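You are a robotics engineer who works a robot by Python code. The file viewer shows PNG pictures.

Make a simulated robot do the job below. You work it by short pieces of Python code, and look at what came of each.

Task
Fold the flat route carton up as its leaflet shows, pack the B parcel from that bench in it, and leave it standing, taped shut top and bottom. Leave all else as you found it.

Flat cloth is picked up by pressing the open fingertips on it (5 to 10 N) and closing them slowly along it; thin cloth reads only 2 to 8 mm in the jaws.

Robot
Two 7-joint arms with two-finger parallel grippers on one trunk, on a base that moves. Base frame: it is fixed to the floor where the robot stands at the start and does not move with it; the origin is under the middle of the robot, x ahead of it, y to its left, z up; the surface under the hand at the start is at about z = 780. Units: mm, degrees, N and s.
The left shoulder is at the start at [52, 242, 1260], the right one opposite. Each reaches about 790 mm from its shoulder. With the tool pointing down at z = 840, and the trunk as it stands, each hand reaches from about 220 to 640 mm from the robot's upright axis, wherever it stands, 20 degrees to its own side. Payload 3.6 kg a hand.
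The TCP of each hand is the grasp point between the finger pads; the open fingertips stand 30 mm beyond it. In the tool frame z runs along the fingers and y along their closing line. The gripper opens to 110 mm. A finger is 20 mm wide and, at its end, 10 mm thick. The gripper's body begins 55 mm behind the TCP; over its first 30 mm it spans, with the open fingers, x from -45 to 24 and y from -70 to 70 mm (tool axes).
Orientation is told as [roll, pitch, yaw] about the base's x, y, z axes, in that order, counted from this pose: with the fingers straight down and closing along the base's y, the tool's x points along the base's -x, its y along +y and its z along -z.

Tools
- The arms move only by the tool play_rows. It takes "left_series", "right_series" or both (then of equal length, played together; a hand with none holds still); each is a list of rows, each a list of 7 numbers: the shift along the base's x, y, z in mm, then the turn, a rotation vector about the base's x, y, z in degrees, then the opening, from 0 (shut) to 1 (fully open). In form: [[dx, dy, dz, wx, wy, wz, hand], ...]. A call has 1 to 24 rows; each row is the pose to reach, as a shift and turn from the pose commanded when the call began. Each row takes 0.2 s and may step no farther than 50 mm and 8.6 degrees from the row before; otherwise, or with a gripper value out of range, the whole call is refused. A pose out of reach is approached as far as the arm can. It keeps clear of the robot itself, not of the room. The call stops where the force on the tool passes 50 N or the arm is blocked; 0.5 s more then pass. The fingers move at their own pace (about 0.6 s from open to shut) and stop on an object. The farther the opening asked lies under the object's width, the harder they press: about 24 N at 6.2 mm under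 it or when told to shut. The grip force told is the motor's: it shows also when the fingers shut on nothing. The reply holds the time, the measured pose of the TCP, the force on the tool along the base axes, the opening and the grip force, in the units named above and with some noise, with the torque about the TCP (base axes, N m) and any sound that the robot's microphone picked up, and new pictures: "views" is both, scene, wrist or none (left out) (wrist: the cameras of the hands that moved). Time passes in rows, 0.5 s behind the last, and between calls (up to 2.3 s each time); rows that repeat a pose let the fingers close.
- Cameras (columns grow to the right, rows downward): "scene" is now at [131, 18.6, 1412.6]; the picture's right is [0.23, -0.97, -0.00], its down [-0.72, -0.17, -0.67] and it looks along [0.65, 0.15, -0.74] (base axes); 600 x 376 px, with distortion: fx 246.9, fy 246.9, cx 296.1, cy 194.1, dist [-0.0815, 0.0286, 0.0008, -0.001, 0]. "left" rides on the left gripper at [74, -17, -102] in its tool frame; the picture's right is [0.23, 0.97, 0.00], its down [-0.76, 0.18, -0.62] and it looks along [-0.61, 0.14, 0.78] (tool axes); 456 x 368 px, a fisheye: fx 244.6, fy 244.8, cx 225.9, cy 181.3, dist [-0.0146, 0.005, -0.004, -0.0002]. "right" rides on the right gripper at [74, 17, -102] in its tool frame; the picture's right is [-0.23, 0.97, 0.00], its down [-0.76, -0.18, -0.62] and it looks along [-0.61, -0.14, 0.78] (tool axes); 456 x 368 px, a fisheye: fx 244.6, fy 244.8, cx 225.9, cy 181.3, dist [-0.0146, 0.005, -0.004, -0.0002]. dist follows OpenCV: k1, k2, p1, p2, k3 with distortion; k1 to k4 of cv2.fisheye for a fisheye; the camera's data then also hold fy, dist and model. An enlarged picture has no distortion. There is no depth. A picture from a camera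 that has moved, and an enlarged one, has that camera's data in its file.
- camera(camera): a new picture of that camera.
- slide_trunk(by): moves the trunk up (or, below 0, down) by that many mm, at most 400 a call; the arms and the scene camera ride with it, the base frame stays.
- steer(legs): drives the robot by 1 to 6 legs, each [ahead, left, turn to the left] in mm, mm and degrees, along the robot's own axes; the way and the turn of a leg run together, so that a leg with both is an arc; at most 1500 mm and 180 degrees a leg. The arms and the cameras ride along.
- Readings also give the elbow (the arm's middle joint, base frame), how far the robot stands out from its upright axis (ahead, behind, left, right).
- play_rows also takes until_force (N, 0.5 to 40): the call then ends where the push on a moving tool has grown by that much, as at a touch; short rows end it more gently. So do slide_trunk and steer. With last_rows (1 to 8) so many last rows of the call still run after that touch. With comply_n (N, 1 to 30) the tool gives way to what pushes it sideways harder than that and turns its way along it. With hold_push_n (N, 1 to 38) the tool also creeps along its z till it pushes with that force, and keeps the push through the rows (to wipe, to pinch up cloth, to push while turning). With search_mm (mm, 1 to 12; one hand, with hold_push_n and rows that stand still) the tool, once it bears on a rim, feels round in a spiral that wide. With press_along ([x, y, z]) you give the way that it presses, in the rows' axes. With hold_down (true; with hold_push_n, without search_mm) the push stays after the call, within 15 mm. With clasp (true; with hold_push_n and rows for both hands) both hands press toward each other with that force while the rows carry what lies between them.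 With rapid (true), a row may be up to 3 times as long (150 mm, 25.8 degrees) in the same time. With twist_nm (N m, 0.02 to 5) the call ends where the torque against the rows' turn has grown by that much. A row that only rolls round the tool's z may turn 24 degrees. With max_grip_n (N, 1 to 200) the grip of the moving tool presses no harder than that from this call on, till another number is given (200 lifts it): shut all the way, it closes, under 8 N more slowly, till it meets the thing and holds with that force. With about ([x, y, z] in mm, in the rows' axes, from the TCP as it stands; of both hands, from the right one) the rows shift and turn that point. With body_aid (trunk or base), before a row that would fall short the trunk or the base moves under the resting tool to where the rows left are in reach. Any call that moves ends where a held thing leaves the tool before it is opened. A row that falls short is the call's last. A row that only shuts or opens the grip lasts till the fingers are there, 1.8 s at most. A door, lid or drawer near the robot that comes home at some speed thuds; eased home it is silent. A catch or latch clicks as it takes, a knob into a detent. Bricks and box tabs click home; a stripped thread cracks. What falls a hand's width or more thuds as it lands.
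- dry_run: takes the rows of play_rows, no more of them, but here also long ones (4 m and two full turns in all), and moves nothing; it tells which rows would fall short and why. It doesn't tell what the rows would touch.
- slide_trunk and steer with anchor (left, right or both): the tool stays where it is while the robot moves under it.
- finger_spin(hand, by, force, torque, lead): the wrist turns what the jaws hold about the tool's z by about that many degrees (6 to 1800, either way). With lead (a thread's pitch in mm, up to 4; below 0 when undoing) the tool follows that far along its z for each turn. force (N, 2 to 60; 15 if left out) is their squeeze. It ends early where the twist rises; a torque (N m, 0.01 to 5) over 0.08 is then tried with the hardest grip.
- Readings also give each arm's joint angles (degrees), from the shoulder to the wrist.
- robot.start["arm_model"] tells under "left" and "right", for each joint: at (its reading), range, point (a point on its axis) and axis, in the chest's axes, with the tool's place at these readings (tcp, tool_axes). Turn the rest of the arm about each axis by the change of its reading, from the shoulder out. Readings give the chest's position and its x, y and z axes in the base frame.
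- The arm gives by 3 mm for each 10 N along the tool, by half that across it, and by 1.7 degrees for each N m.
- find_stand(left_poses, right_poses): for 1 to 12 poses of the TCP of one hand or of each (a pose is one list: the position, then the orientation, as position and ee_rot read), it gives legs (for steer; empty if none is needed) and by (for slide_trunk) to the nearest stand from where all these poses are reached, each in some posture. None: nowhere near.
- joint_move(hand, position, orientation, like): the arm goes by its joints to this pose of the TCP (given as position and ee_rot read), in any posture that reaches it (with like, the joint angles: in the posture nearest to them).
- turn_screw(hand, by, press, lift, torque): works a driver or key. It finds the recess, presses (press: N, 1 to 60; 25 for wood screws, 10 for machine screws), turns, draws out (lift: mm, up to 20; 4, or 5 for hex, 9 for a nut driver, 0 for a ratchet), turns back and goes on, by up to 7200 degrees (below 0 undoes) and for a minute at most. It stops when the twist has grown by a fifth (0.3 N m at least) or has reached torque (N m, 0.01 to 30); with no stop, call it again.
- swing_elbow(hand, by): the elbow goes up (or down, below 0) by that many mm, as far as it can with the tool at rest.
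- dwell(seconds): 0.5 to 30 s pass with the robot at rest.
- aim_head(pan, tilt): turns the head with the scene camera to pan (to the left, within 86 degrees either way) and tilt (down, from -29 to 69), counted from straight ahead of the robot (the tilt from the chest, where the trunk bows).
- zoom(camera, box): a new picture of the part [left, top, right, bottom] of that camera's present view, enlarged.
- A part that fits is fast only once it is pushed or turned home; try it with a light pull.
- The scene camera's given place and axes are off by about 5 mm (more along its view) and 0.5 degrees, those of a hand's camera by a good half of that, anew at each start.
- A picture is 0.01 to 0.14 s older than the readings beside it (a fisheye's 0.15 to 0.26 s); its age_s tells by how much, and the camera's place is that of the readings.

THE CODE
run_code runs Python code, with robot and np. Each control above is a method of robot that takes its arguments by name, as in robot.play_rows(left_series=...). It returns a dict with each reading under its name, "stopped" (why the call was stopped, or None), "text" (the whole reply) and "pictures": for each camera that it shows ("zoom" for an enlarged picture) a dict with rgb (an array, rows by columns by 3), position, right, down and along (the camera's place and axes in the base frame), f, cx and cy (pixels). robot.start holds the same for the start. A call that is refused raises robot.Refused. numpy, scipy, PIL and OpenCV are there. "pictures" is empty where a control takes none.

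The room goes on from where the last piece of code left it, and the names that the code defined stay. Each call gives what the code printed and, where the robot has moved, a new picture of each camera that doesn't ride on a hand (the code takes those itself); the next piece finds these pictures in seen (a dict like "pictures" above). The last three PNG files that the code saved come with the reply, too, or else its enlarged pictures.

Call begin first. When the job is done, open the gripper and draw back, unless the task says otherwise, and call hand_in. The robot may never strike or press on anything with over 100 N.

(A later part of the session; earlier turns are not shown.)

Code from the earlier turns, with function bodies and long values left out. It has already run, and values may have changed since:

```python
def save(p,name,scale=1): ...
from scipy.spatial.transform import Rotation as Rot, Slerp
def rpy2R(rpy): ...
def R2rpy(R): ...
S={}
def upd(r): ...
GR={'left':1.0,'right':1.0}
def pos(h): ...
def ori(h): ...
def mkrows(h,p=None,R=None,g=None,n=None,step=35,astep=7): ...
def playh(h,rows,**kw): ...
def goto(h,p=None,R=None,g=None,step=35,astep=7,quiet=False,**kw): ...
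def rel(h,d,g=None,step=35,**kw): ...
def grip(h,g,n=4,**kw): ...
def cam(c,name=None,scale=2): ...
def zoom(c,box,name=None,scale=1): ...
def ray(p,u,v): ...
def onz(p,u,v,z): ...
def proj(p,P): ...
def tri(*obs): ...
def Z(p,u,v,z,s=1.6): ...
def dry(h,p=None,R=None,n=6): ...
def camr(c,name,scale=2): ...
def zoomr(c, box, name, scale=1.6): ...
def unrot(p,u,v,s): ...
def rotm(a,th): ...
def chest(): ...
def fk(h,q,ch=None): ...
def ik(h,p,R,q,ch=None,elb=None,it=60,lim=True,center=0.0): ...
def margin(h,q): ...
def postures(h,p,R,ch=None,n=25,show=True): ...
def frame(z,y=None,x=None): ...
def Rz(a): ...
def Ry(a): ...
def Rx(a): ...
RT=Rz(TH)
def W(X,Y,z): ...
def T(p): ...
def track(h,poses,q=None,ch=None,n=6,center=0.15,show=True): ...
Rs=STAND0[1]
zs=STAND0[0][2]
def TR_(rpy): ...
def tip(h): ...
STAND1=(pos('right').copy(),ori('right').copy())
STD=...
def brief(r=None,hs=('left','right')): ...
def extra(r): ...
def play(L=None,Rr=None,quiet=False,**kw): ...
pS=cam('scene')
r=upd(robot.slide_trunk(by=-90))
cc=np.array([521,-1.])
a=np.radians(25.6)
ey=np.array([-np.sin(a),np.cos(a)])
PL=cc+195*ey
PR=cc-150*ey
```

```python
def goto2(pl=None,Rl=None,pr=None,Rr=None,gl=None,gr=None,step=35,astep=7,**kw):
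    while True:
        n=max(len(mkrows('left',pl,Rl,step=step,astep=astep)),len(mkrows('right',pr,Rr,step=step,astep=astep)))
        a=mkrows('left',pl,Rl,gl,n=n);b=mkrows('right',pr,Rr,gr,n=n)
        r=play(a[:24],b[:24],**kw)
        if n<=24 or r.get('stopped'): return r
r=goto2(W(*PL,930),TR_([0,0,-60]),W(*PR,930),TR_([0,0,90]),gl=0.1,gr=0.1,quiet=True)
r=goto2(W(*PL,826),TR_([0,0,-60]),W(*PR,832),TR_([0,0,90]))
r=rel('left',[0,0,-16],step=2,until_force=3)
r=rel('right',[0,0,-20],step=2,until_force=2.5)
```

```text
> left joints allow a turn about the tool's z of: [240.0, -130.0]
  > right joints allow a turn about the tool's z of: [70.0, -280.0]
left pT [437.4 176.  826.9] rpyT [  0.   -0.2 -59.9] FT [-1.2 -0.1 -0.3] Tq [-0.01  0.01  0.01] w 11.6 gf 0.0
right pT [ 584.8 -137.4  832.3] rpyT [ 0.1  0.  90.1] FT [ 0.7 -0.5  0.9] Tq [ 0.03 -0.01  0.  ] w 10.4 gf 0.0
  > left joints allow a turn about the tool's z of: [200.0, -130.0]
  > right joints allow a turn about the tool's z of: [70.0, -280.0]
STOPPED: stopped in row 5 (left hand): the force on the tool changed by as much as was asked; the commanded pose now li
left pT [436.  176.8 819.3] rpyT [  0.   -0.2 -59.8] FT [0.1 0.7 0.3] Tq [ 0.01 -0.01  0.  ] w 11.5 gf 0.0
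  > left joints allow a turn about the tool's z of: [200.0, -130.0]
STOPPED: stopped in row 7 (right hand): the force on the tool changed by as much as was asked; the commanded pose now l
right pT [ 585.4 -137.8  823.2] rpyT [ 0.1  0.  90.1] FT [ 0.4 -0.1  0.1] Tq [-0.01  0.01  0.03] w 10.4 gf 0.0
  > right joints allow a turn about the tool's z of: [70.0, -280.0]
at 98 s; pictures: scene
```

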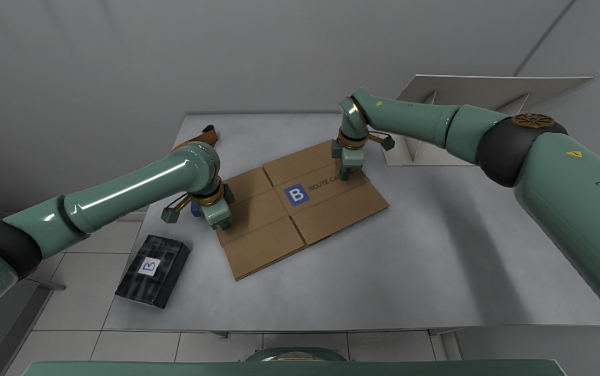

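```python
def extra(r):
    if r is None: return
    for l in r['text'].split('\n'):
        k=l.split(':')[0]
        if k in STD or k.startswith('left_') or k.startswith('right_') or not l.strip() or l.startswith('stopped in row') or 'joints allow' in k: continue
        print('  >',l[:260])
ab=W(*cc,820)-pos('right'); d=RT@np.array([430-521,-134,0.]); n=14
rows=[[0,0,0,0,0,0,0.1]]*3+[[*(d*(i+1)/n),0,0,-25.6*(i+1)/n,0.1] for i in range(n)]
r=play(rows,rows,hold_push_n=3,about=[float(x) for x in ab])
r=play([[0,0,25,0,0,0,.1],[0,0,50,0,0,0,.1]],[[0,0,25,0,0,0,.1],[0,0,50,0,0,0,.1]])
```

```text
left pT [430.4  61.6 817.7] rpyT [ -0.2  -0.1 -85.6] FT [ 0.6 -0.2  2.8] Tq [-0.01  0.01  0.  ] w 11.5 gf 0.0
right pT [ 428.  -284.7  823.9] rpyT [ 0.  -0.2 64.5] FT [ 0.4 -0.1  2.3] Tq [ 0.    0.   -0.04] w 10.4 gf 0.1
left pT [430.   61.5 868.3] rpyT [ -0.1  -0.1 -85.5] FT [ 0.6  0.2 -1.1] Tq [-0.01  0.02  0.01] w 11.6 gf 0.1
right pT [ 429.6 -285.3  872.1] rpyT [ 0.1 -0.1 64.6] FT [0.6 0.6 0.5] Tq [ 0.    0.02 -0.01] w 10.4 gf 0.1
at 103 s; pictures: scene
```

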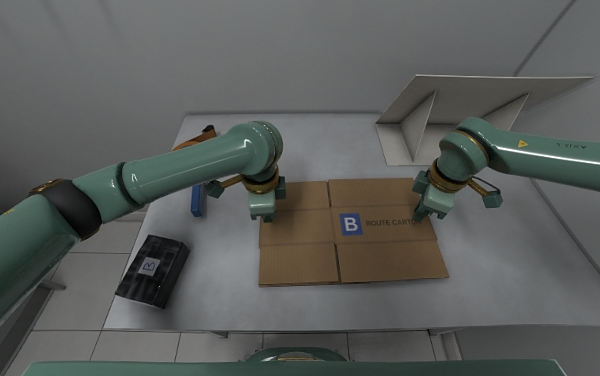

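```python
RLq=TR_([0,-30,-90]); RRq=TR_([0,0,90])
def tcp_for(tipp,R): return np.array(tipp)-R[:,2]*30
q=track('left',[(tcp_for(W(430,120,840),RLq),RLq),(tcp_for(W(430,95,787),RLq),RLq)])
q=track('right',[(W(430,-385,860),RRq),(W(430,-360,812),RRq),(W(430,-310,935),RRq),(W(430,-180,985),RT@Rx(-20)@rpy2R([0,0,90]))])
r=goto2(tcp_for(W(430,125,830),RLq),RLq,W(430,-390,860),RRq,gl=0.55,gr=0.55)
pl=camr('left','l.png'); pr=camr('right','r.png')
pS=zoom('scene',[240,160,470,300],'z1.png',1.6)
```

```text
[ 52.  46. -61. 109. 101. -81. -16.] mg 35 err 0.0 elbT [ 239.  447. 1033.] wrT [ 430.  230. 1030.]
[ 47.  40. -63. 102.  93. -77. -20.] mg 42 err 0.0 elbT [ 239.  421. 1004.] wrT [430. 205. 977.]
[  80.   69.  -95.  104. -126.   84.  103.] mg 38 err 0.0 elbT [ 197. -525. 1149.] wrT [ 430. -385. 1050.]
[  73.   64.  -94.  101. -129.   79.  108.] mg 35 err 0.0 elbT [ 214. -511. 1122.] wrT [ 430. -360. 1002.]
[  90.   64.  -94.  114. -127.   98.  111.] mg 30 err 0.0 elbT [ 227. -511. 1170.] wrT [ 430. -310. 1125.]
[ 110.   31. -110.  111. -127.  114.  131.] mg 33 err 0.0 elbT [ 344. -380. 1243.] wrT [ 430. -115. 1164.]
left pT [430.8 139.7 855.2] rpyT [  0.  -30.  -89.8] FT [-0.  -0.4 -0.6] Tq [ 0.02 -0.   -0.02] w 60.2 gf 0.1
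right pT [ 430.7 -391.3  859.9] rpyT [-0.1  0.2 89.8] FT [ 0.5 -0.5 -0.2] Tq [0.   0.02 0.05] w 60.2 gf 0.1
at 105 s; pictures: scene, l.png, r.png, z1.png
```

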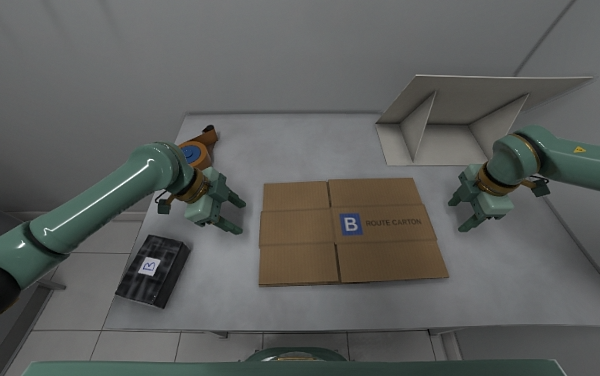

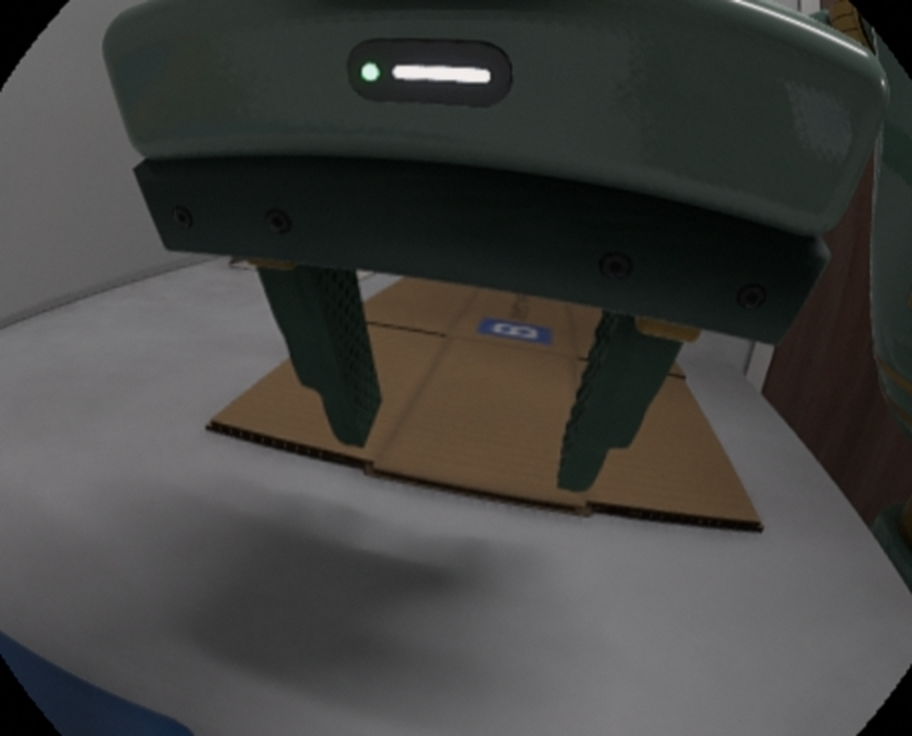

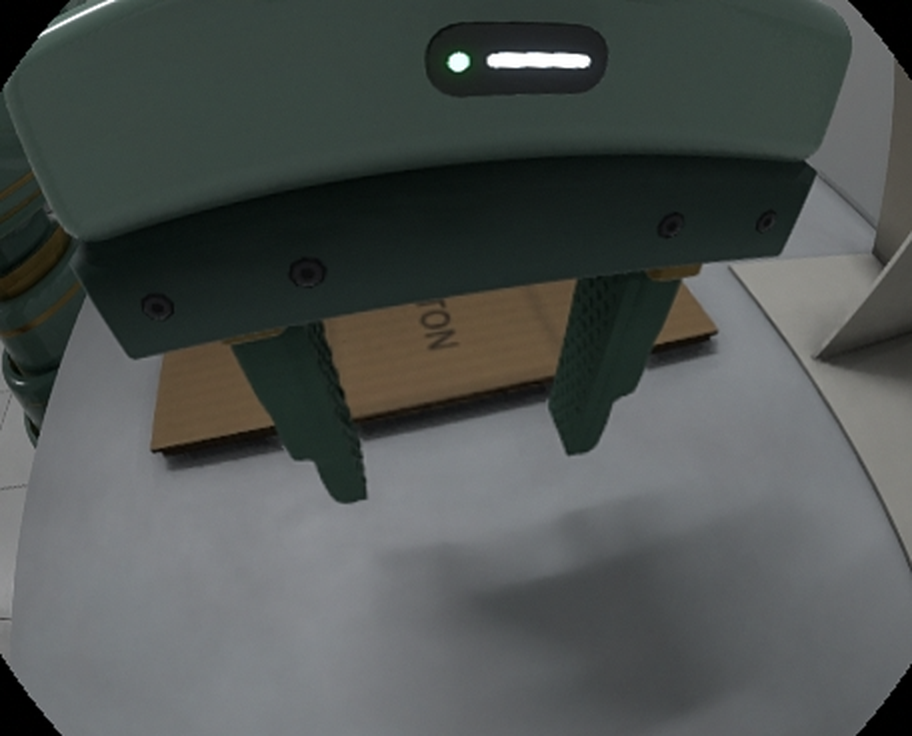

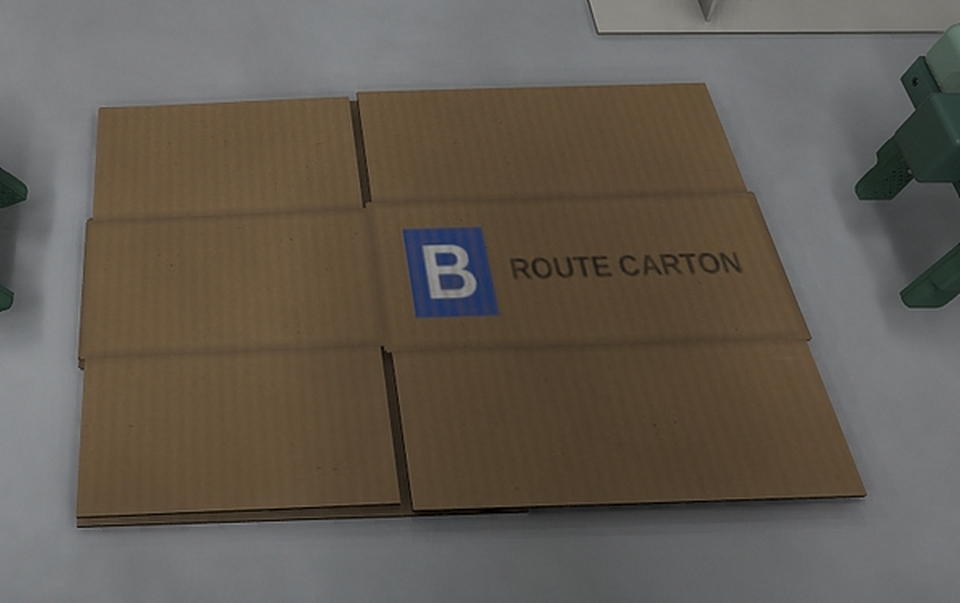

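```python
def ZT(p,u,v,z,s=1.6): return np.round(T(onz(p,(u+.5)/s-.5,(v+.5)/s-.5,z)),1)
for nm,(u,v,z) in dict(fl=(99,108,787),l1=(87,219,787),l2=(79,360,787),nl=(77,517,787),m1=(369,205,795),m2=(388,349,795),fr=(705,83,795),r1=(753,192,795),r2=(810,339,795),nr=(865,495,795)).items(): print(nm,ZT(pS,u,v,z))
for nm,(u,v,z) in dict(fl=(206,429,780),l1=(366,472,780),l2=(590,515,780),nl=(763,531,780)).items(): print('L',nm,T(onz(*unrot(pl,u,v,2),z)))
for nm,(u,v,z) in dict(nr=(151,449,795),fr=(718,331,795)).items(): print('R',nm,T(onz(*unrot(pr,u,v,2),z)))
print(tri(unrot(pr,151,449,2),(pS,865/1.6,495/1.6)),tri(unrot(pr,718,331,2),(pS,705/1.6,83/1.6)))
```

```text
fl [565.2  87.7 787. ]
l1 [475.1  88.8 787. ]
l2 [378.4  85.7 787. ]
nl [288.6  79.2 787. ]
m1 [480.5 -92.8 795. ]
m2 [381.6 -95.8 795. ]
fr [ 580.6 -336.3  795. ]
r1 [ 490.1 -342.4  795. ]
r2 [ 387.6 -344.8  795. ]
nr [ 297.5 -344.   795. ]
L fl [568.1   82.21 780.  ]
L l1 [476.78  81.01 780.  ]
L l2 [374.17  78.76 780.  ]
L nl [282.32  72.86 780.  ]
R nr [ 301.56 -346.85  795.  ]
R fr [ 582.79 -340.09  795.  ]
(array([ 426.31, -316.45,  792.15]), [0.9, 0.9]) (array([ 710.02, -288.95,  792.45]), [1.1, 1.1])
at 105 s; pictures: none, as the robot has not moved
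```

```python
CY=1.7; RC=RT@Rz(CY); OC=W(426,84,780)
def CW(x,y,z): return OC+RC@np.array([x,y,z],float)
def CT(p): return RC.T@(np.array(p)-OC)
RL0=RC@rpy2R([0,0,-90]); RR0=RC@rpy2R([0,0,90])
r=goto2(CW(0,25,60),RL0,CW(0,-455,60),RR0,gl=0.55,gr=0.55,quiet=True)
r=goto2(CW(0,20,31.5),RL0,CW(0,-452,32.5),RR0,step=10,until_force=5)
r=goto('left',CW(0,10,31.5),RL0,step=5)
r=goto('right',CW(0,-430,32.5),RR0,step=2,until_force=3)
print(CT(tip('left')),CT(tip('right')))
pl=camr('left','l.png')
```

```text
left pT [425.2 103.6 810.4] rpyT [ -0.1  -0.1 -88.2] FT [-0.  -0.6 -0.6] Tq [-0.02  0.01 -0.01] w 60.2 gf 0.1
right pT [ 439.  -367.1  811.5] rpyT [ 0.1 -0.4 92.2] FT [0.5 0.3 0.7] Tq [0.   0.   0.01] w 60.2 gf 0.0
left pT [427.9  92.4 813.8] rpyT [  0.2  -0.1 -88.7] FT [-0.2 -0.2 -0.3] Tq [ 0.06 -0.02  0.01] w 60.2 gf 0.1
STOPPED: stopped in row 8 (right hand): the force on the tool changed by as much as was asked; the commanded pose now l
right pT [ 439.2 -356.2  811.1] rpyT [ 0.2  0.3 91.6] FT [ 0.3 -1.4  0.9] Tq [-0.04  0.01 -0.1 ] w 60.2 gf 0.0
[2.24 8.56 3.9 ] [   0.02 -440.58    1.1 ]
at 111 s; pictures: scene, l.png
```

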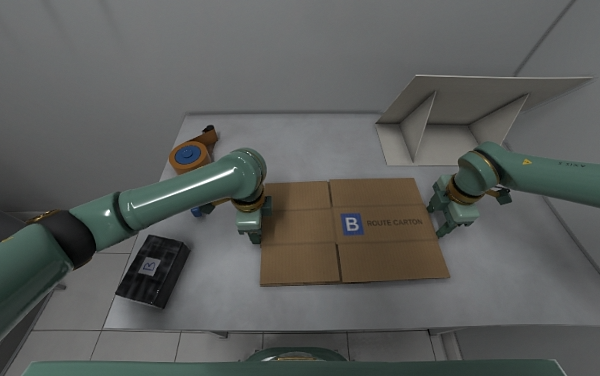

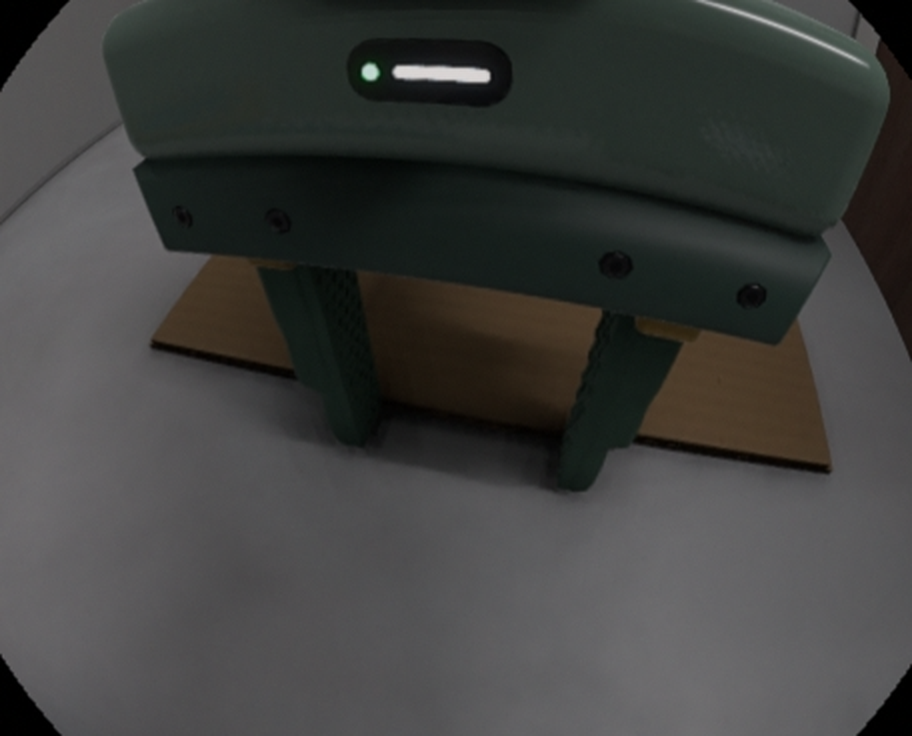

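```python
r=rel('left',[0,0,-2.7],step=1,until_force=4); print(CT(tip('left')))
eY=RC[:,1]
rows=[[0,0,0,0,0,0,0.55]]*4+[[0,0,2*(i+1),0,0,0,0.55] for i in range(10)]
r=play(Rr=rows,hold_push_n=8,press_along=[float(x) for x in eY]); brief(None,['left'])
print(CT(tip('left')),CT(tip('right')))
z=zoom('scene',[240,160,470,300],'z1.png',1.6)
```

```text
left pT [426.3  92.6 809.1] rpyT [  0.3  -0.1 -88.6] FT [-1.1 -0.   0.5] Tq [0.03 0.01 0.01] w 60.2 gf 0.0
[ 0.74  8.56 -0.9 ]
right pT [ 440.2 -353.5  831.7] rpyT [ 0.2  0.6 91.5] FT [ 0.  -6.3 -0.7] Tq [-0.17 -0.06 -0.02] w 60.2 gf 0.0
left pT [426.6  94.7 810.8] rpyT [  0.2   0.3 -88.6] FT [-0.5  6.9  1.7] Tq [0.14 0.08 0.01] w 60.2 gf 0.1
[ 1.01 10.85  0.8 ] [   1.1  -438.03   21.7 ]
at 115 s; pictures: scene, z1.png
```

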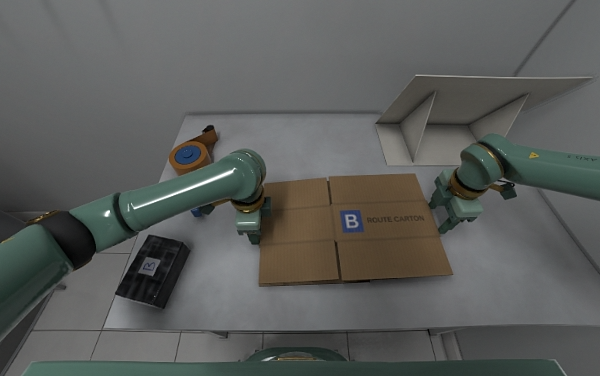

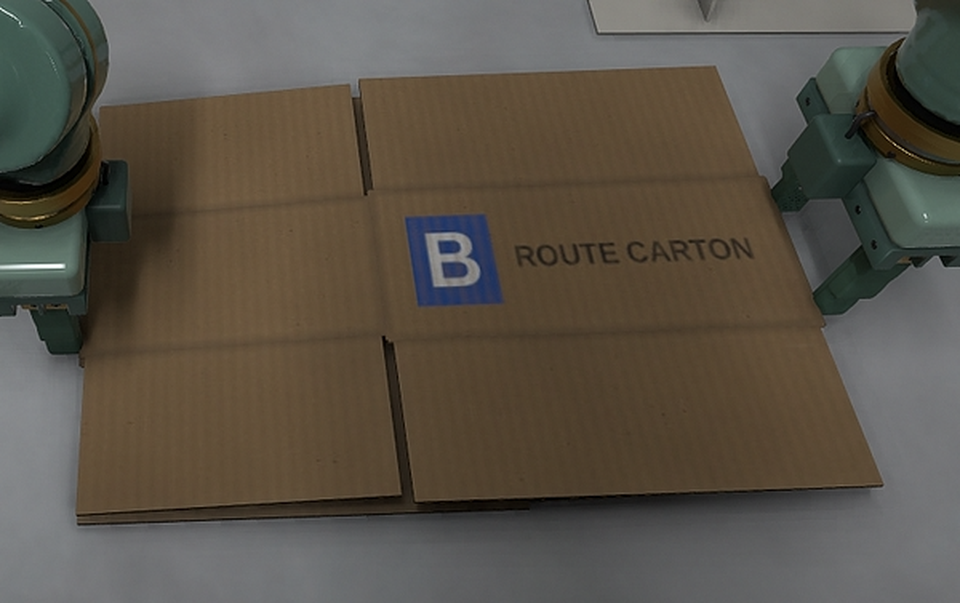

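```python
rows=[[0,0,0,0,0,0,0.55]]*2+[[0,0,2.5*(i+1),0,0,0,0.55] for i in range(12)]+[[0,0,30,0,0,0,0.55]]*2
r=play(Rr=rows,hold_push_n=9,press_along=[float(x) for x in eY]); brief(None,['left'])
print(CT(tip('left')),CT(tip('right')))
z=zoom('scene',[240,160,470,300],'z1.png',1.6)
pr=camr('right','r.png')
```

```text
right pT [ 440.2 -348.6  862.1] rpyT [ 0.2  0.5 91.3] FT [-0.1 -7.6 -0.1] Tq [-0.15  0.04 -0.06] w 60.2 gf 0.1
left pT [426.7  94.8 810.7] rpyT [  0.2   0.3 -88.6] FT [-1.   6.8  1. ] Tq [ 0.15 -0.02  0.05] w 60.2 gf 0.1
[ 1.11 10.94  0.7 ] [   1.21 -433.06   52.1 ]
at 119 s; pictures: scene, z1.png, r.png
```

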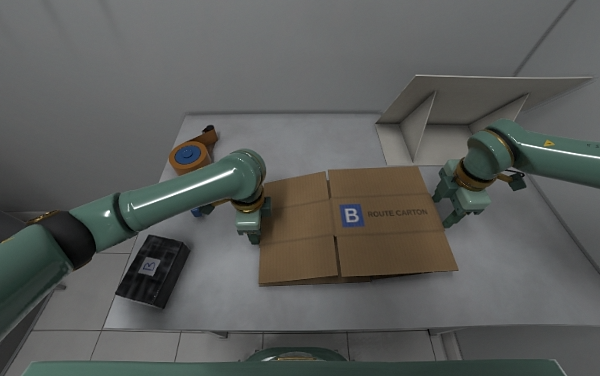

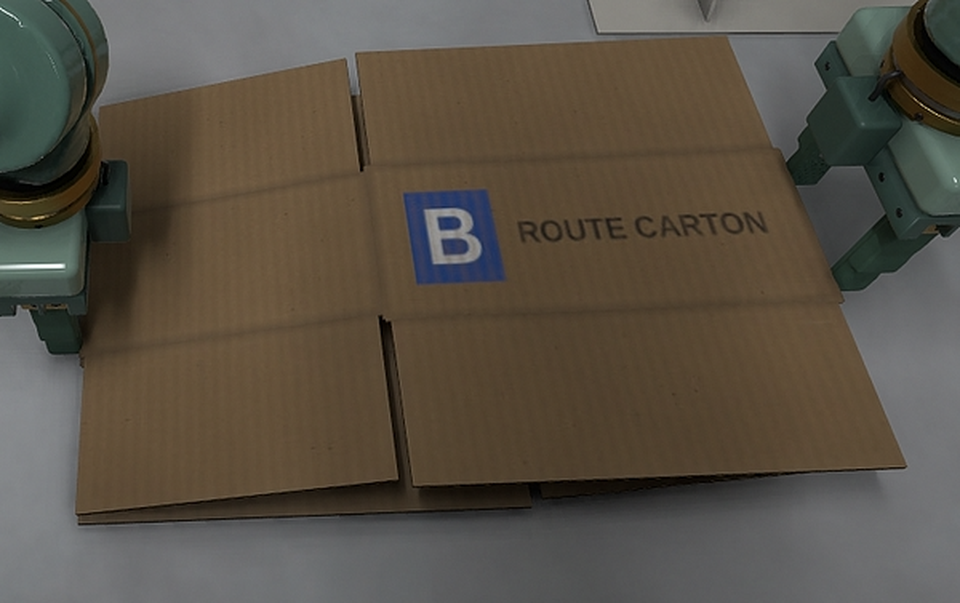

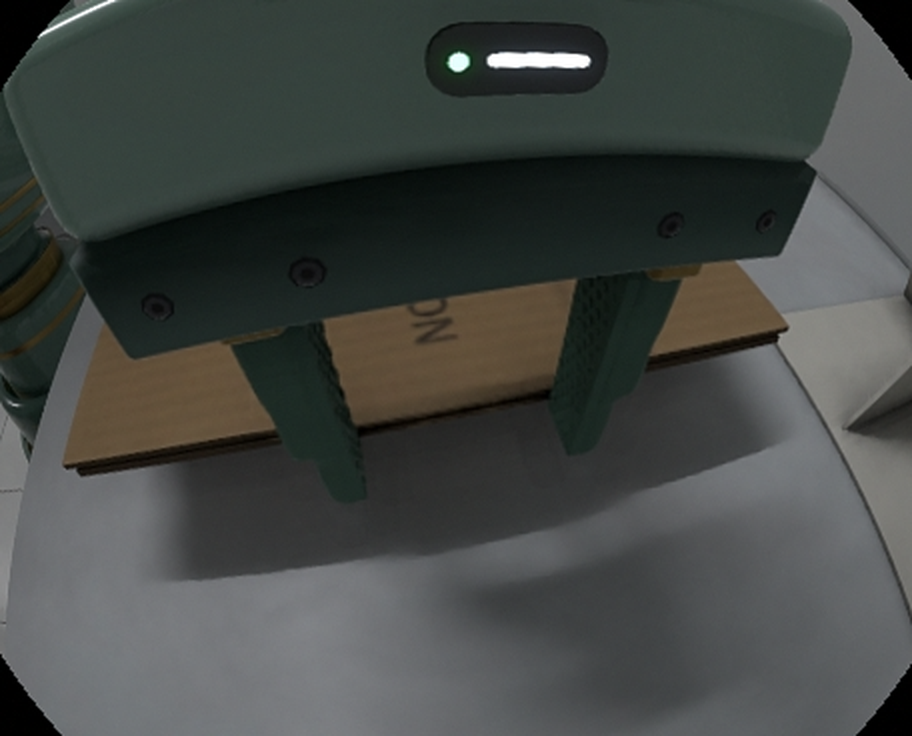

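```python
def rows_about(h,pts,rots,local,g=None):
    # pts: shifts of a point fixed on the tool (local = its tool coords); rots: rotation matrices (base axes) from now
    R=ori(h); o=R@np.array(local,float); out=[]
    for d,Q in zip(pts,rots):
        out.append([*(np.array(d)+o-Q@o),*Rot.from_matrix(Q).as_rotvec(degrees=True),GR[h] if g is None else g])
    return out
eX=RC[:,0]
def rX(a): return rotm(eX,np.radians(a))
def arc(t0,t1,tiltR,tiltL,n=10,dr=0):
    f=lambda t,rr:np.array([0,-rr*np.cos(np.radians(t)),rr*np.sin(np.radians(t))])
    ts=[(i+1)/n for i in range(n)]
    Rr=rows_about('right',[RC@(f(t0+(t1-t0)*s,183+dr*s)-f(t0,183)) for s in ts],[rX(-tiltR*s) for s in ts],[-10,0,18])
    L=rows_about('left',[RC@np.array([0,0,(10*2*np.sin(np.radians(tiltL))*s)]) for s in ts],[rX(-tiltL*s) for s in ts],[-10,0,30])
    return L,Rr
L,Rr=arc(19,36,4,0)
r=play(Rr=Rr); brief(None,['left'])
print(CT(tip('left')),CT(tip('right')))
z=zoom('scene',[240,140,470,300],'z1.png',1.6)
```

```text
right pT [ 438.2 -322.6  911.4] rpyT [-0.1  4.3 91.5] FT [ 0.8 -8.5  3.8] Tq [-0.16 -0.04 -0.05] w 60.2 gf 0.0
left pT [426.7  94.9 810.7] rpyT [  0.1   0.3 -88.6] FT [0.7 7.9 1.7] Tq [0.12 0.06 0.  ] w 60.2 gf 0.0
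[ 1.07 11.04  0.7 ] [   0.13 -408.99  101.48]
at 121 s; pictures: scene, z1.png
```

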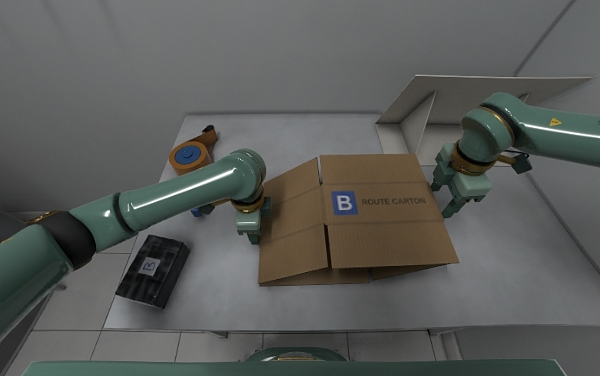

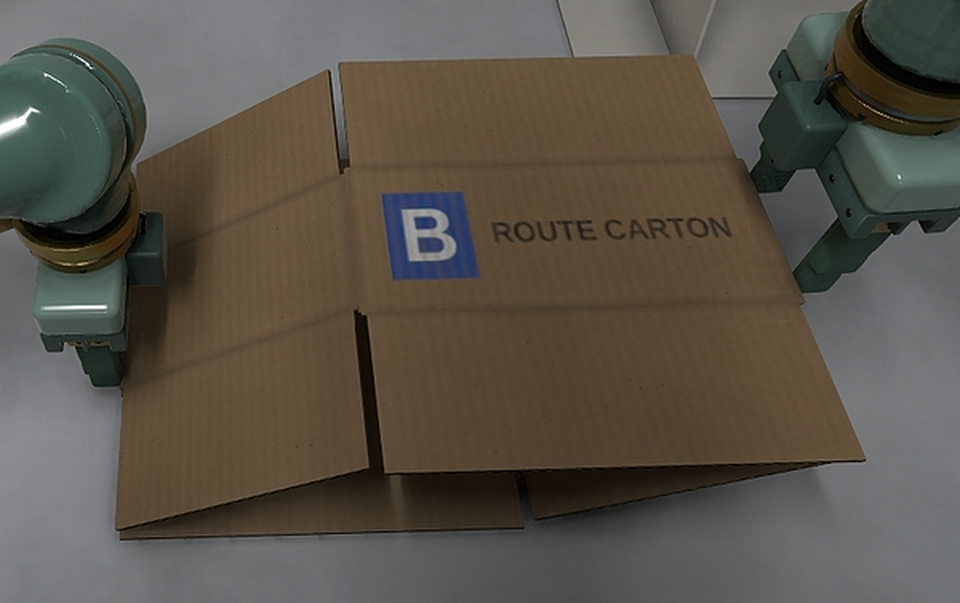

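```python
def addshift(rows,d):
    n=len(rows); return [[*(np.array(q[:3])+np.array(d)*(i+1)/n),*q[3:]] for i,q in enumerate(rows)]
L,Rr=arc(36,58,7,14,n=12,dr=1)
sh=RC@np.array([0,-35,0.])
r=play(addshift(L,sh),addshift(Rr,sh))
print(CT(tip('left')),CT(tip('right')))
z=zoom('scene',[240,130,470,300],'z1.png',1.6)
```

```text
left pT [427.4  66.  811.5] rpyT [  0.3 -13.5 -88.7] FT [ 0.3  6.3 -1.6] Tq [ 0.13 -0.07 -0.03] w 59.9 gf 0.1
right pT [ 438.5 -302.2  961.3] rpyT [-0.4 11.  91.5] FT [ 0.5 -4.1  2.6] Tq [-0.11 -0.03 -0.07] w 59.9 gf 0.1
[  0.95 -25.06   2.33] [   1.27 -392.16  151.85]
at 124 s; pictures: scene, z1.png
```

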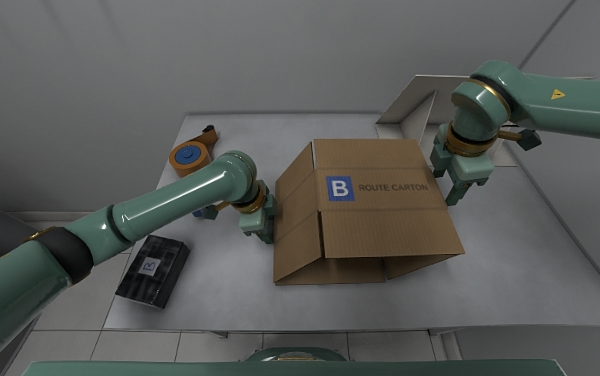

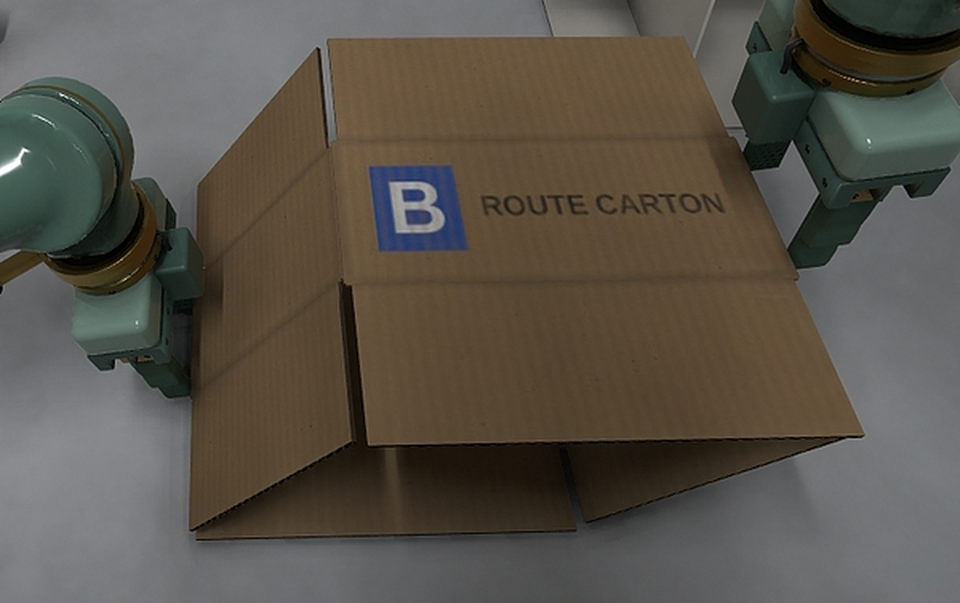

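```python
L,Rr=arc(58,90,8,16,n=14,dr=2)
sh=RC@np.array([0,-30,0.])
r=play(addshift(L,sh),addshift(Rr,sh))
print(CT(tip('left')),CT(tip('right')))
z=zoom('scene',[240,120,470,300],'z1.png',1.6)
```

```text
left pT [426.8  40.6 812.2] rpyT [  0.3 -29.6 -88.8] FT [-0.1  1.7 -2. ] Tq [0.06 0.09 0.01] w 59.9 gf 0.1
right pT [ 434.7 -231.6  989.7] rpyT [ 0.  19.1 91.6] FT [ 0.6 -2.6  0.2] Tq [-0.04 -0.09 -0.02] w 60.1 gf 0.4
[ -0.44 -58.17   6.12] [  -0.67 -325.5   181.35]
at 127 s; pictures: scene, z1.png
```

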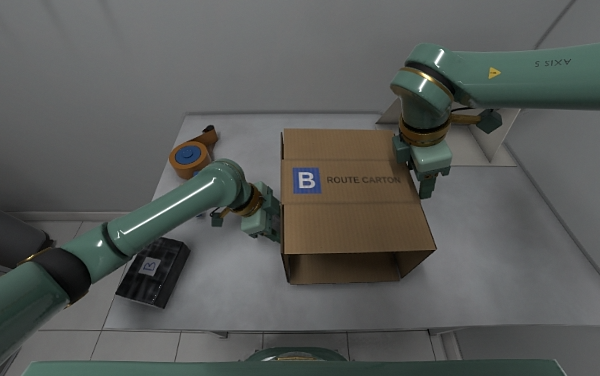

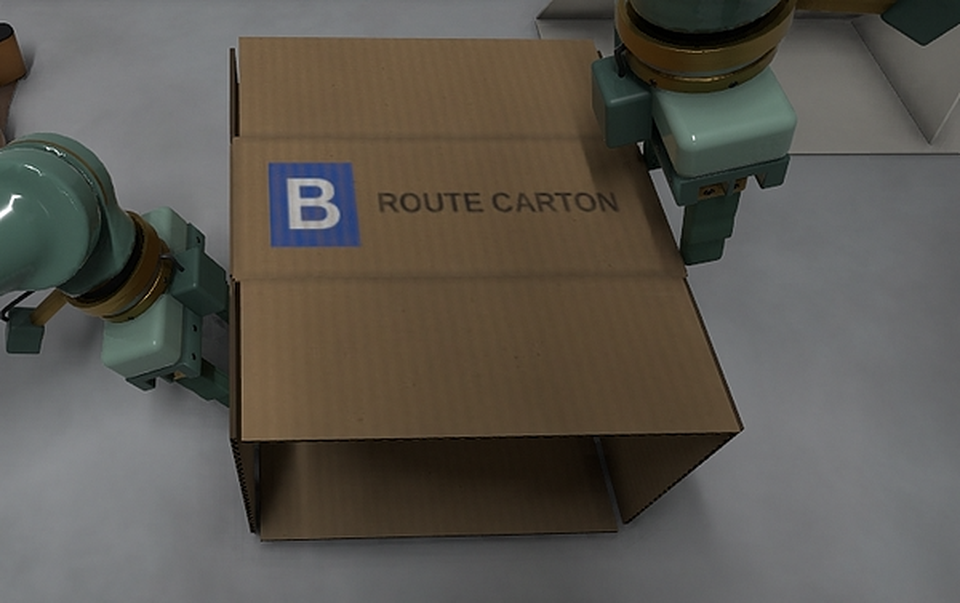

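```python
def CZ(p,u,v,x,s=1.6):
    o,d=ray(p,(u+.5)/s-.5,(v+.5)/s-.5); o=CT(o); d=RC.T@d; return np.round(o+d*(x-o[0])/d[0],1)
def CZz(p,u,v,z,s=1.6):
    o,d=ray(p,(u+.5)/s-.5,(v+.5)/s-.5); o=CT(o); d=RC.T@d; return np.round(o+d*(z-o[2])/d[2],1)
print(CZz(z,261,542,0),CZz(z,617,532,0))
x0=CZz(z,261,542,0)[0]
print(CZ(z,242,440,x0),CZ(z,743,428,x0))
L,Rr=arc(90,62,0,0,n=12,dr=3)
r=play(Rr=Rr); brief(None,['left'])
z=zoom('scene',[240,120,470,300],'z1.png',1.6)
```

```text
[-138.7  -69.6    0. ] [-139.6 -314.4    0. ]
[-138.7  -63.9  187.1] [-138.7 -313.   183.4]
right pT [ 438.  -321.   972.8] rpyT [-0.1 19.  91.7] FT [-0.6 -0.1  0.9] Tq [ 0.01 -0.    0.04] w 60.3 gf 0.3
left pT [426.7  40.3 812.4] rpyT [  0.3 -29.6 -88.7] FT [ 0.4 -0.3 -1.5] Tq [0.05 0.03 0.02] w 59.9 gf 0.0
at 130 s; pictures: scene, z1.png
```

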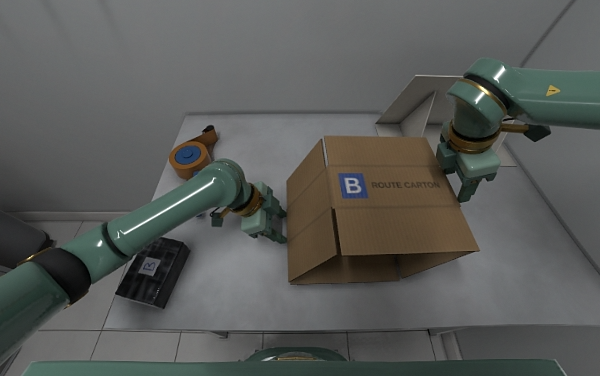

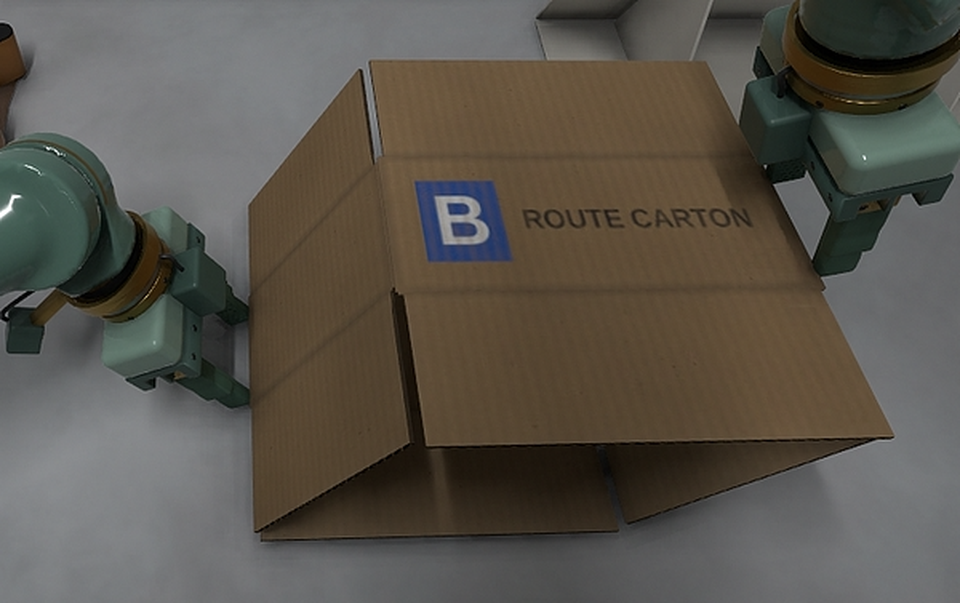

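```python
print(CZ(z,426,446,x0),CZ(z,893,437,x0))
L,Rr=arc(62,52,0,0,n=6,dr=3)
r=play(Rr=Rr); brief(None,['left'])
z=zoom('scene',[240,120,470,300],'z1.png',1.6)
```

```text
[-138.7 -156.8  171.7] [-138.7 -401.2  164.5]
right pT [ 440.6 -349.   958.5] rpyT [-0.1 19.  91.7] FT [-0.6 -0.7  0.5] Tq [ 0.01 -0.01 -0.01] w 60.3 gf 0.1
left pT [427.1  40.4 812.7] rpyT [  0.2 -29.9 -88.9] FT [-0.4  1.1 -0.3] Tq [0.02 0.01 0.03] w 59.9 gf 0.0
at 131 s; pictures: scene, z1.png
```

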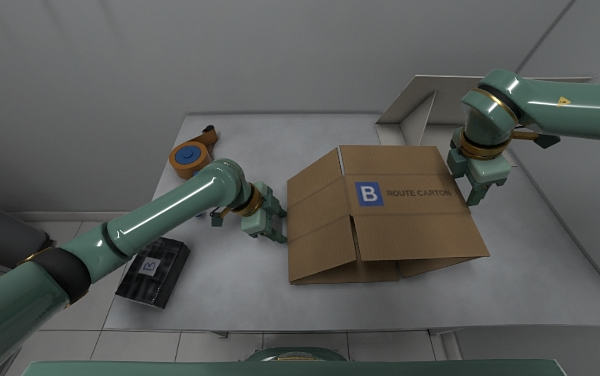

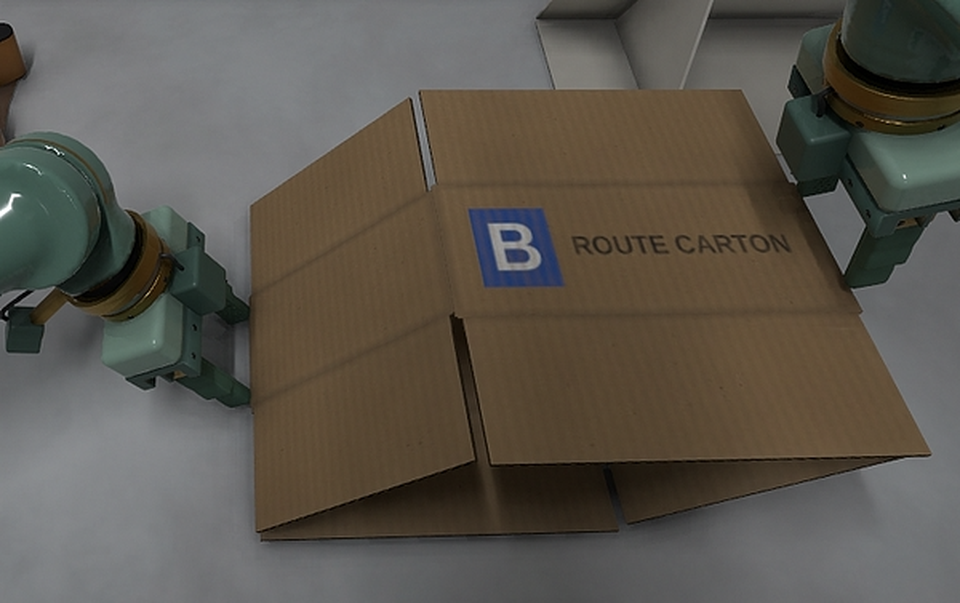

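```python
print(CZ(z,491,464,x0),CZ(z,931,456,x0),CT(tip('right')))
pr=camr('right','r.png')
zz=zoomr('right',[280,340,640,560],'z1.png')
```

```text
[-138.7 -196.1  142.2] [-138.7 -442.3  133.6] [   1.82 -443.02  150.13]
at 131 s; pictures: r.png, z1.png
```

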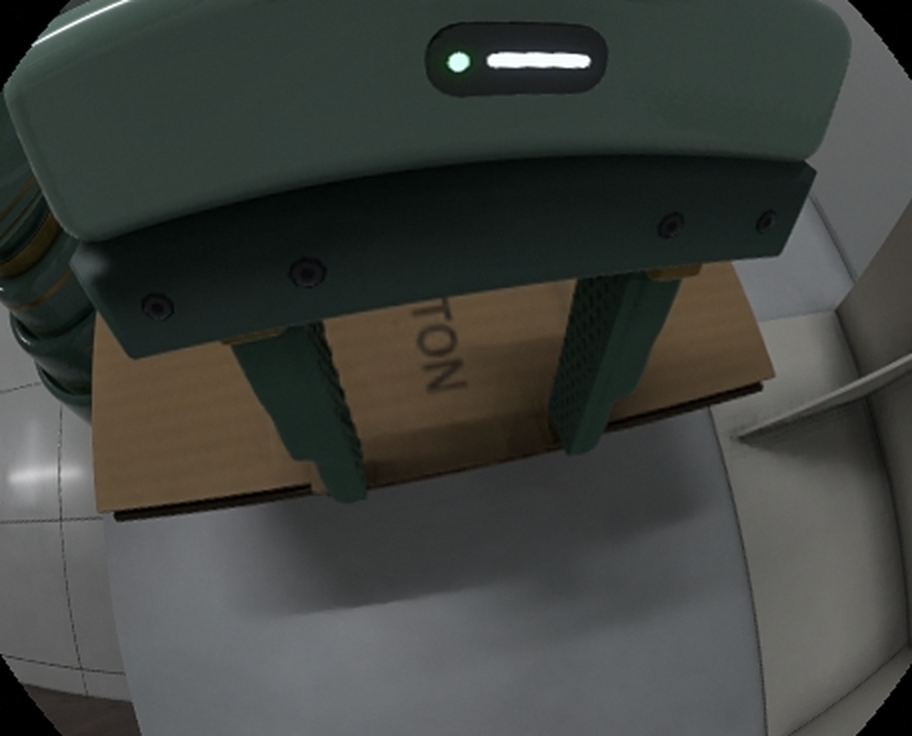

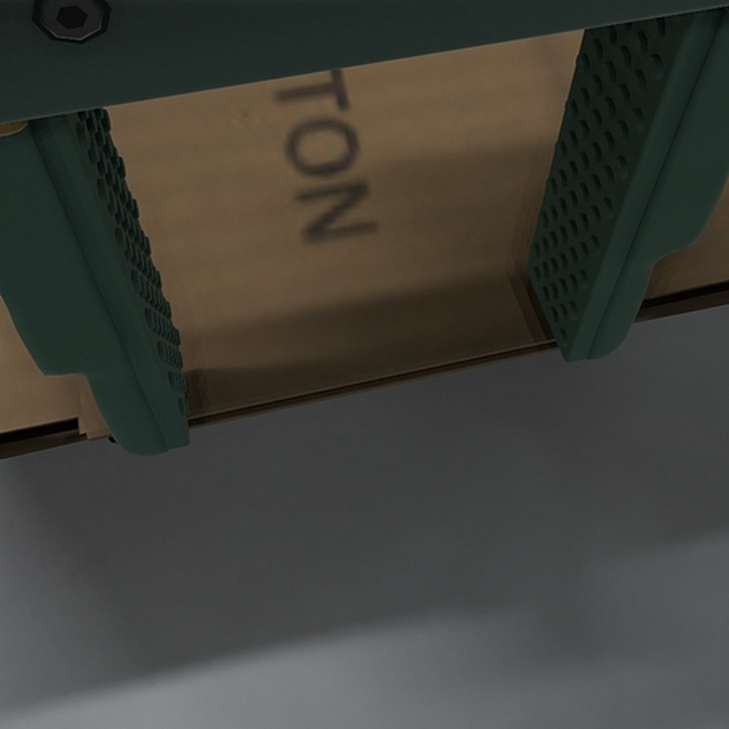

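```python
Rr_=ori('right'); cp=lambda: CT(pos('right')+ori('right')@np.array([-10,0,10.]))
print(cp())
r=rel('right',RC@np.array([0,-32,0]),quiet=True)
tgt=CW(0,-457,135)-ori('right')@np.array([-10,0,10.])
r=goto('right',tgt,None,quiet=True)
r=rel('right',RC@np.array([0,14,0]),step=3); print(cp())
pr=camr('right','r.png')
z=zoom('scene',[240,120,470,300],'z1.png',1.6)
```

```text
[   1.79 -427.05  165.79]
right pT [ 437.9 -364.5  929.1] rpyT [-0.1 19.  91.7] FT [-1.  -0.7 -0.6] Tq [ 0.    0.   -0.01] w 60.3 gf 0.1
[  -1.42 -442.5   136.39]
at 134 s; pictures: scene, r.png, z1.png
```

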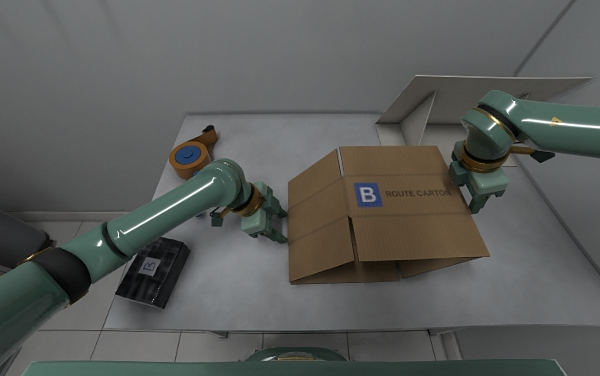

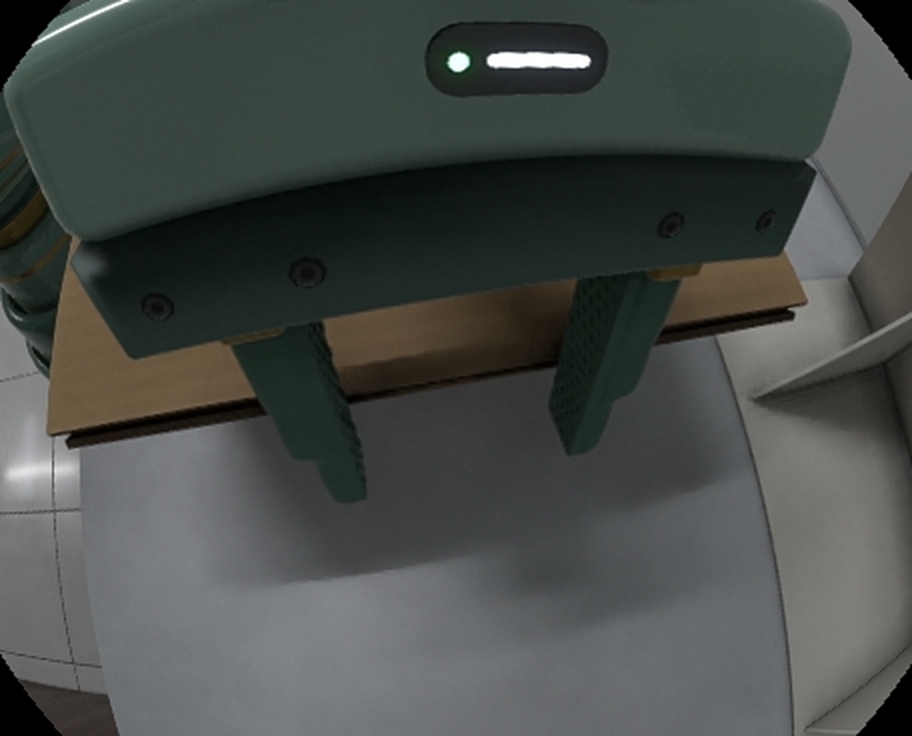

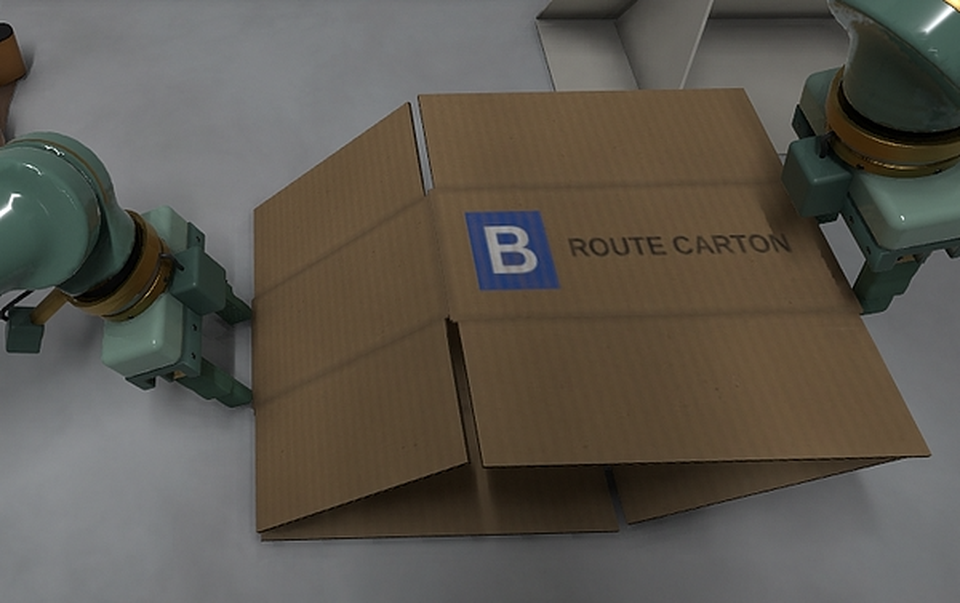

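```python
def arc(t0,t1,tiltR,tiltL,n=10,dr=0,lift=0):
    f=lambda t,rr:np.array([0,-rr*np.cos(np.radians(t)),rr*np.sin(np.radians(t))])
    ts=[(i+1)/n for i in range(n)]
    Rr=rows_about('right',[RC@(f(t0+(t1-t0)*s,183+dr*s)-f(t0,183)) for s in ts],[rX(-tiltR*s) for s in ts],[-10,0,10])
    L=rows_about('left',[np.array([0,0,lift*s]) for s in ts],[rX(-tiltL*s) for s in ts],[-10,0,30])
    return L,Rr
L,Rr=arc(47,90,5,15,n=16,dr=-2,lift=4.5)
r=play(L,Rr); print(cp(),CT(tip('left')))
L,Rr=arc(90,112,12,3,n=12,dr=0,lift=0.7)
r=play(L,Rr); print(cp(),CT(tip('left')),S['right_joint angles'])
z=zoom('scene',[220,120,450,300],'z1.png',1.6)
```

```text
left pT [428.7  47.8 809.3] rpyT [  0.5 -44.5 -88.8] FT [ 0.3  2.4 -0.4] Tq [ 0.04 -0.    0.01] w 59.9 gf 0.1
right pT [ 435.3 -238.2  975.3] rpyT [-0.1 23.9 91.6] FT [ 0.2 -0.7  0.4] Tq [-0.03  0.05  0.  ] w 60.3 gf 0.0
[  -0.21 -317.27  182.11] [  1.66 -57.26   7.9 ]
left pT [427.7  47.5 807.8] rpyT [  0.7 -48.  -88.9] FT [-0.6  1.2 -0.2] Tq [ 0.04 -0.    0.  ] w 59.9 gf 0.1
right pT [ 431.3 -168.4  963.4] rpyT [-0.1 36.  91.6] FT [ 1.1 -0.7  0.1] Tq [-0.03 -0.04 -0.01] w 60.2 gf 0.2
[  -2.15 -250.28  169.43] [  0.78 -58.83   7.73] [106.9, 18.3, -114.6, 104.4, -137.9, 128.6, 126.3]
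at 140 s; pictures: scene, z1.png
```

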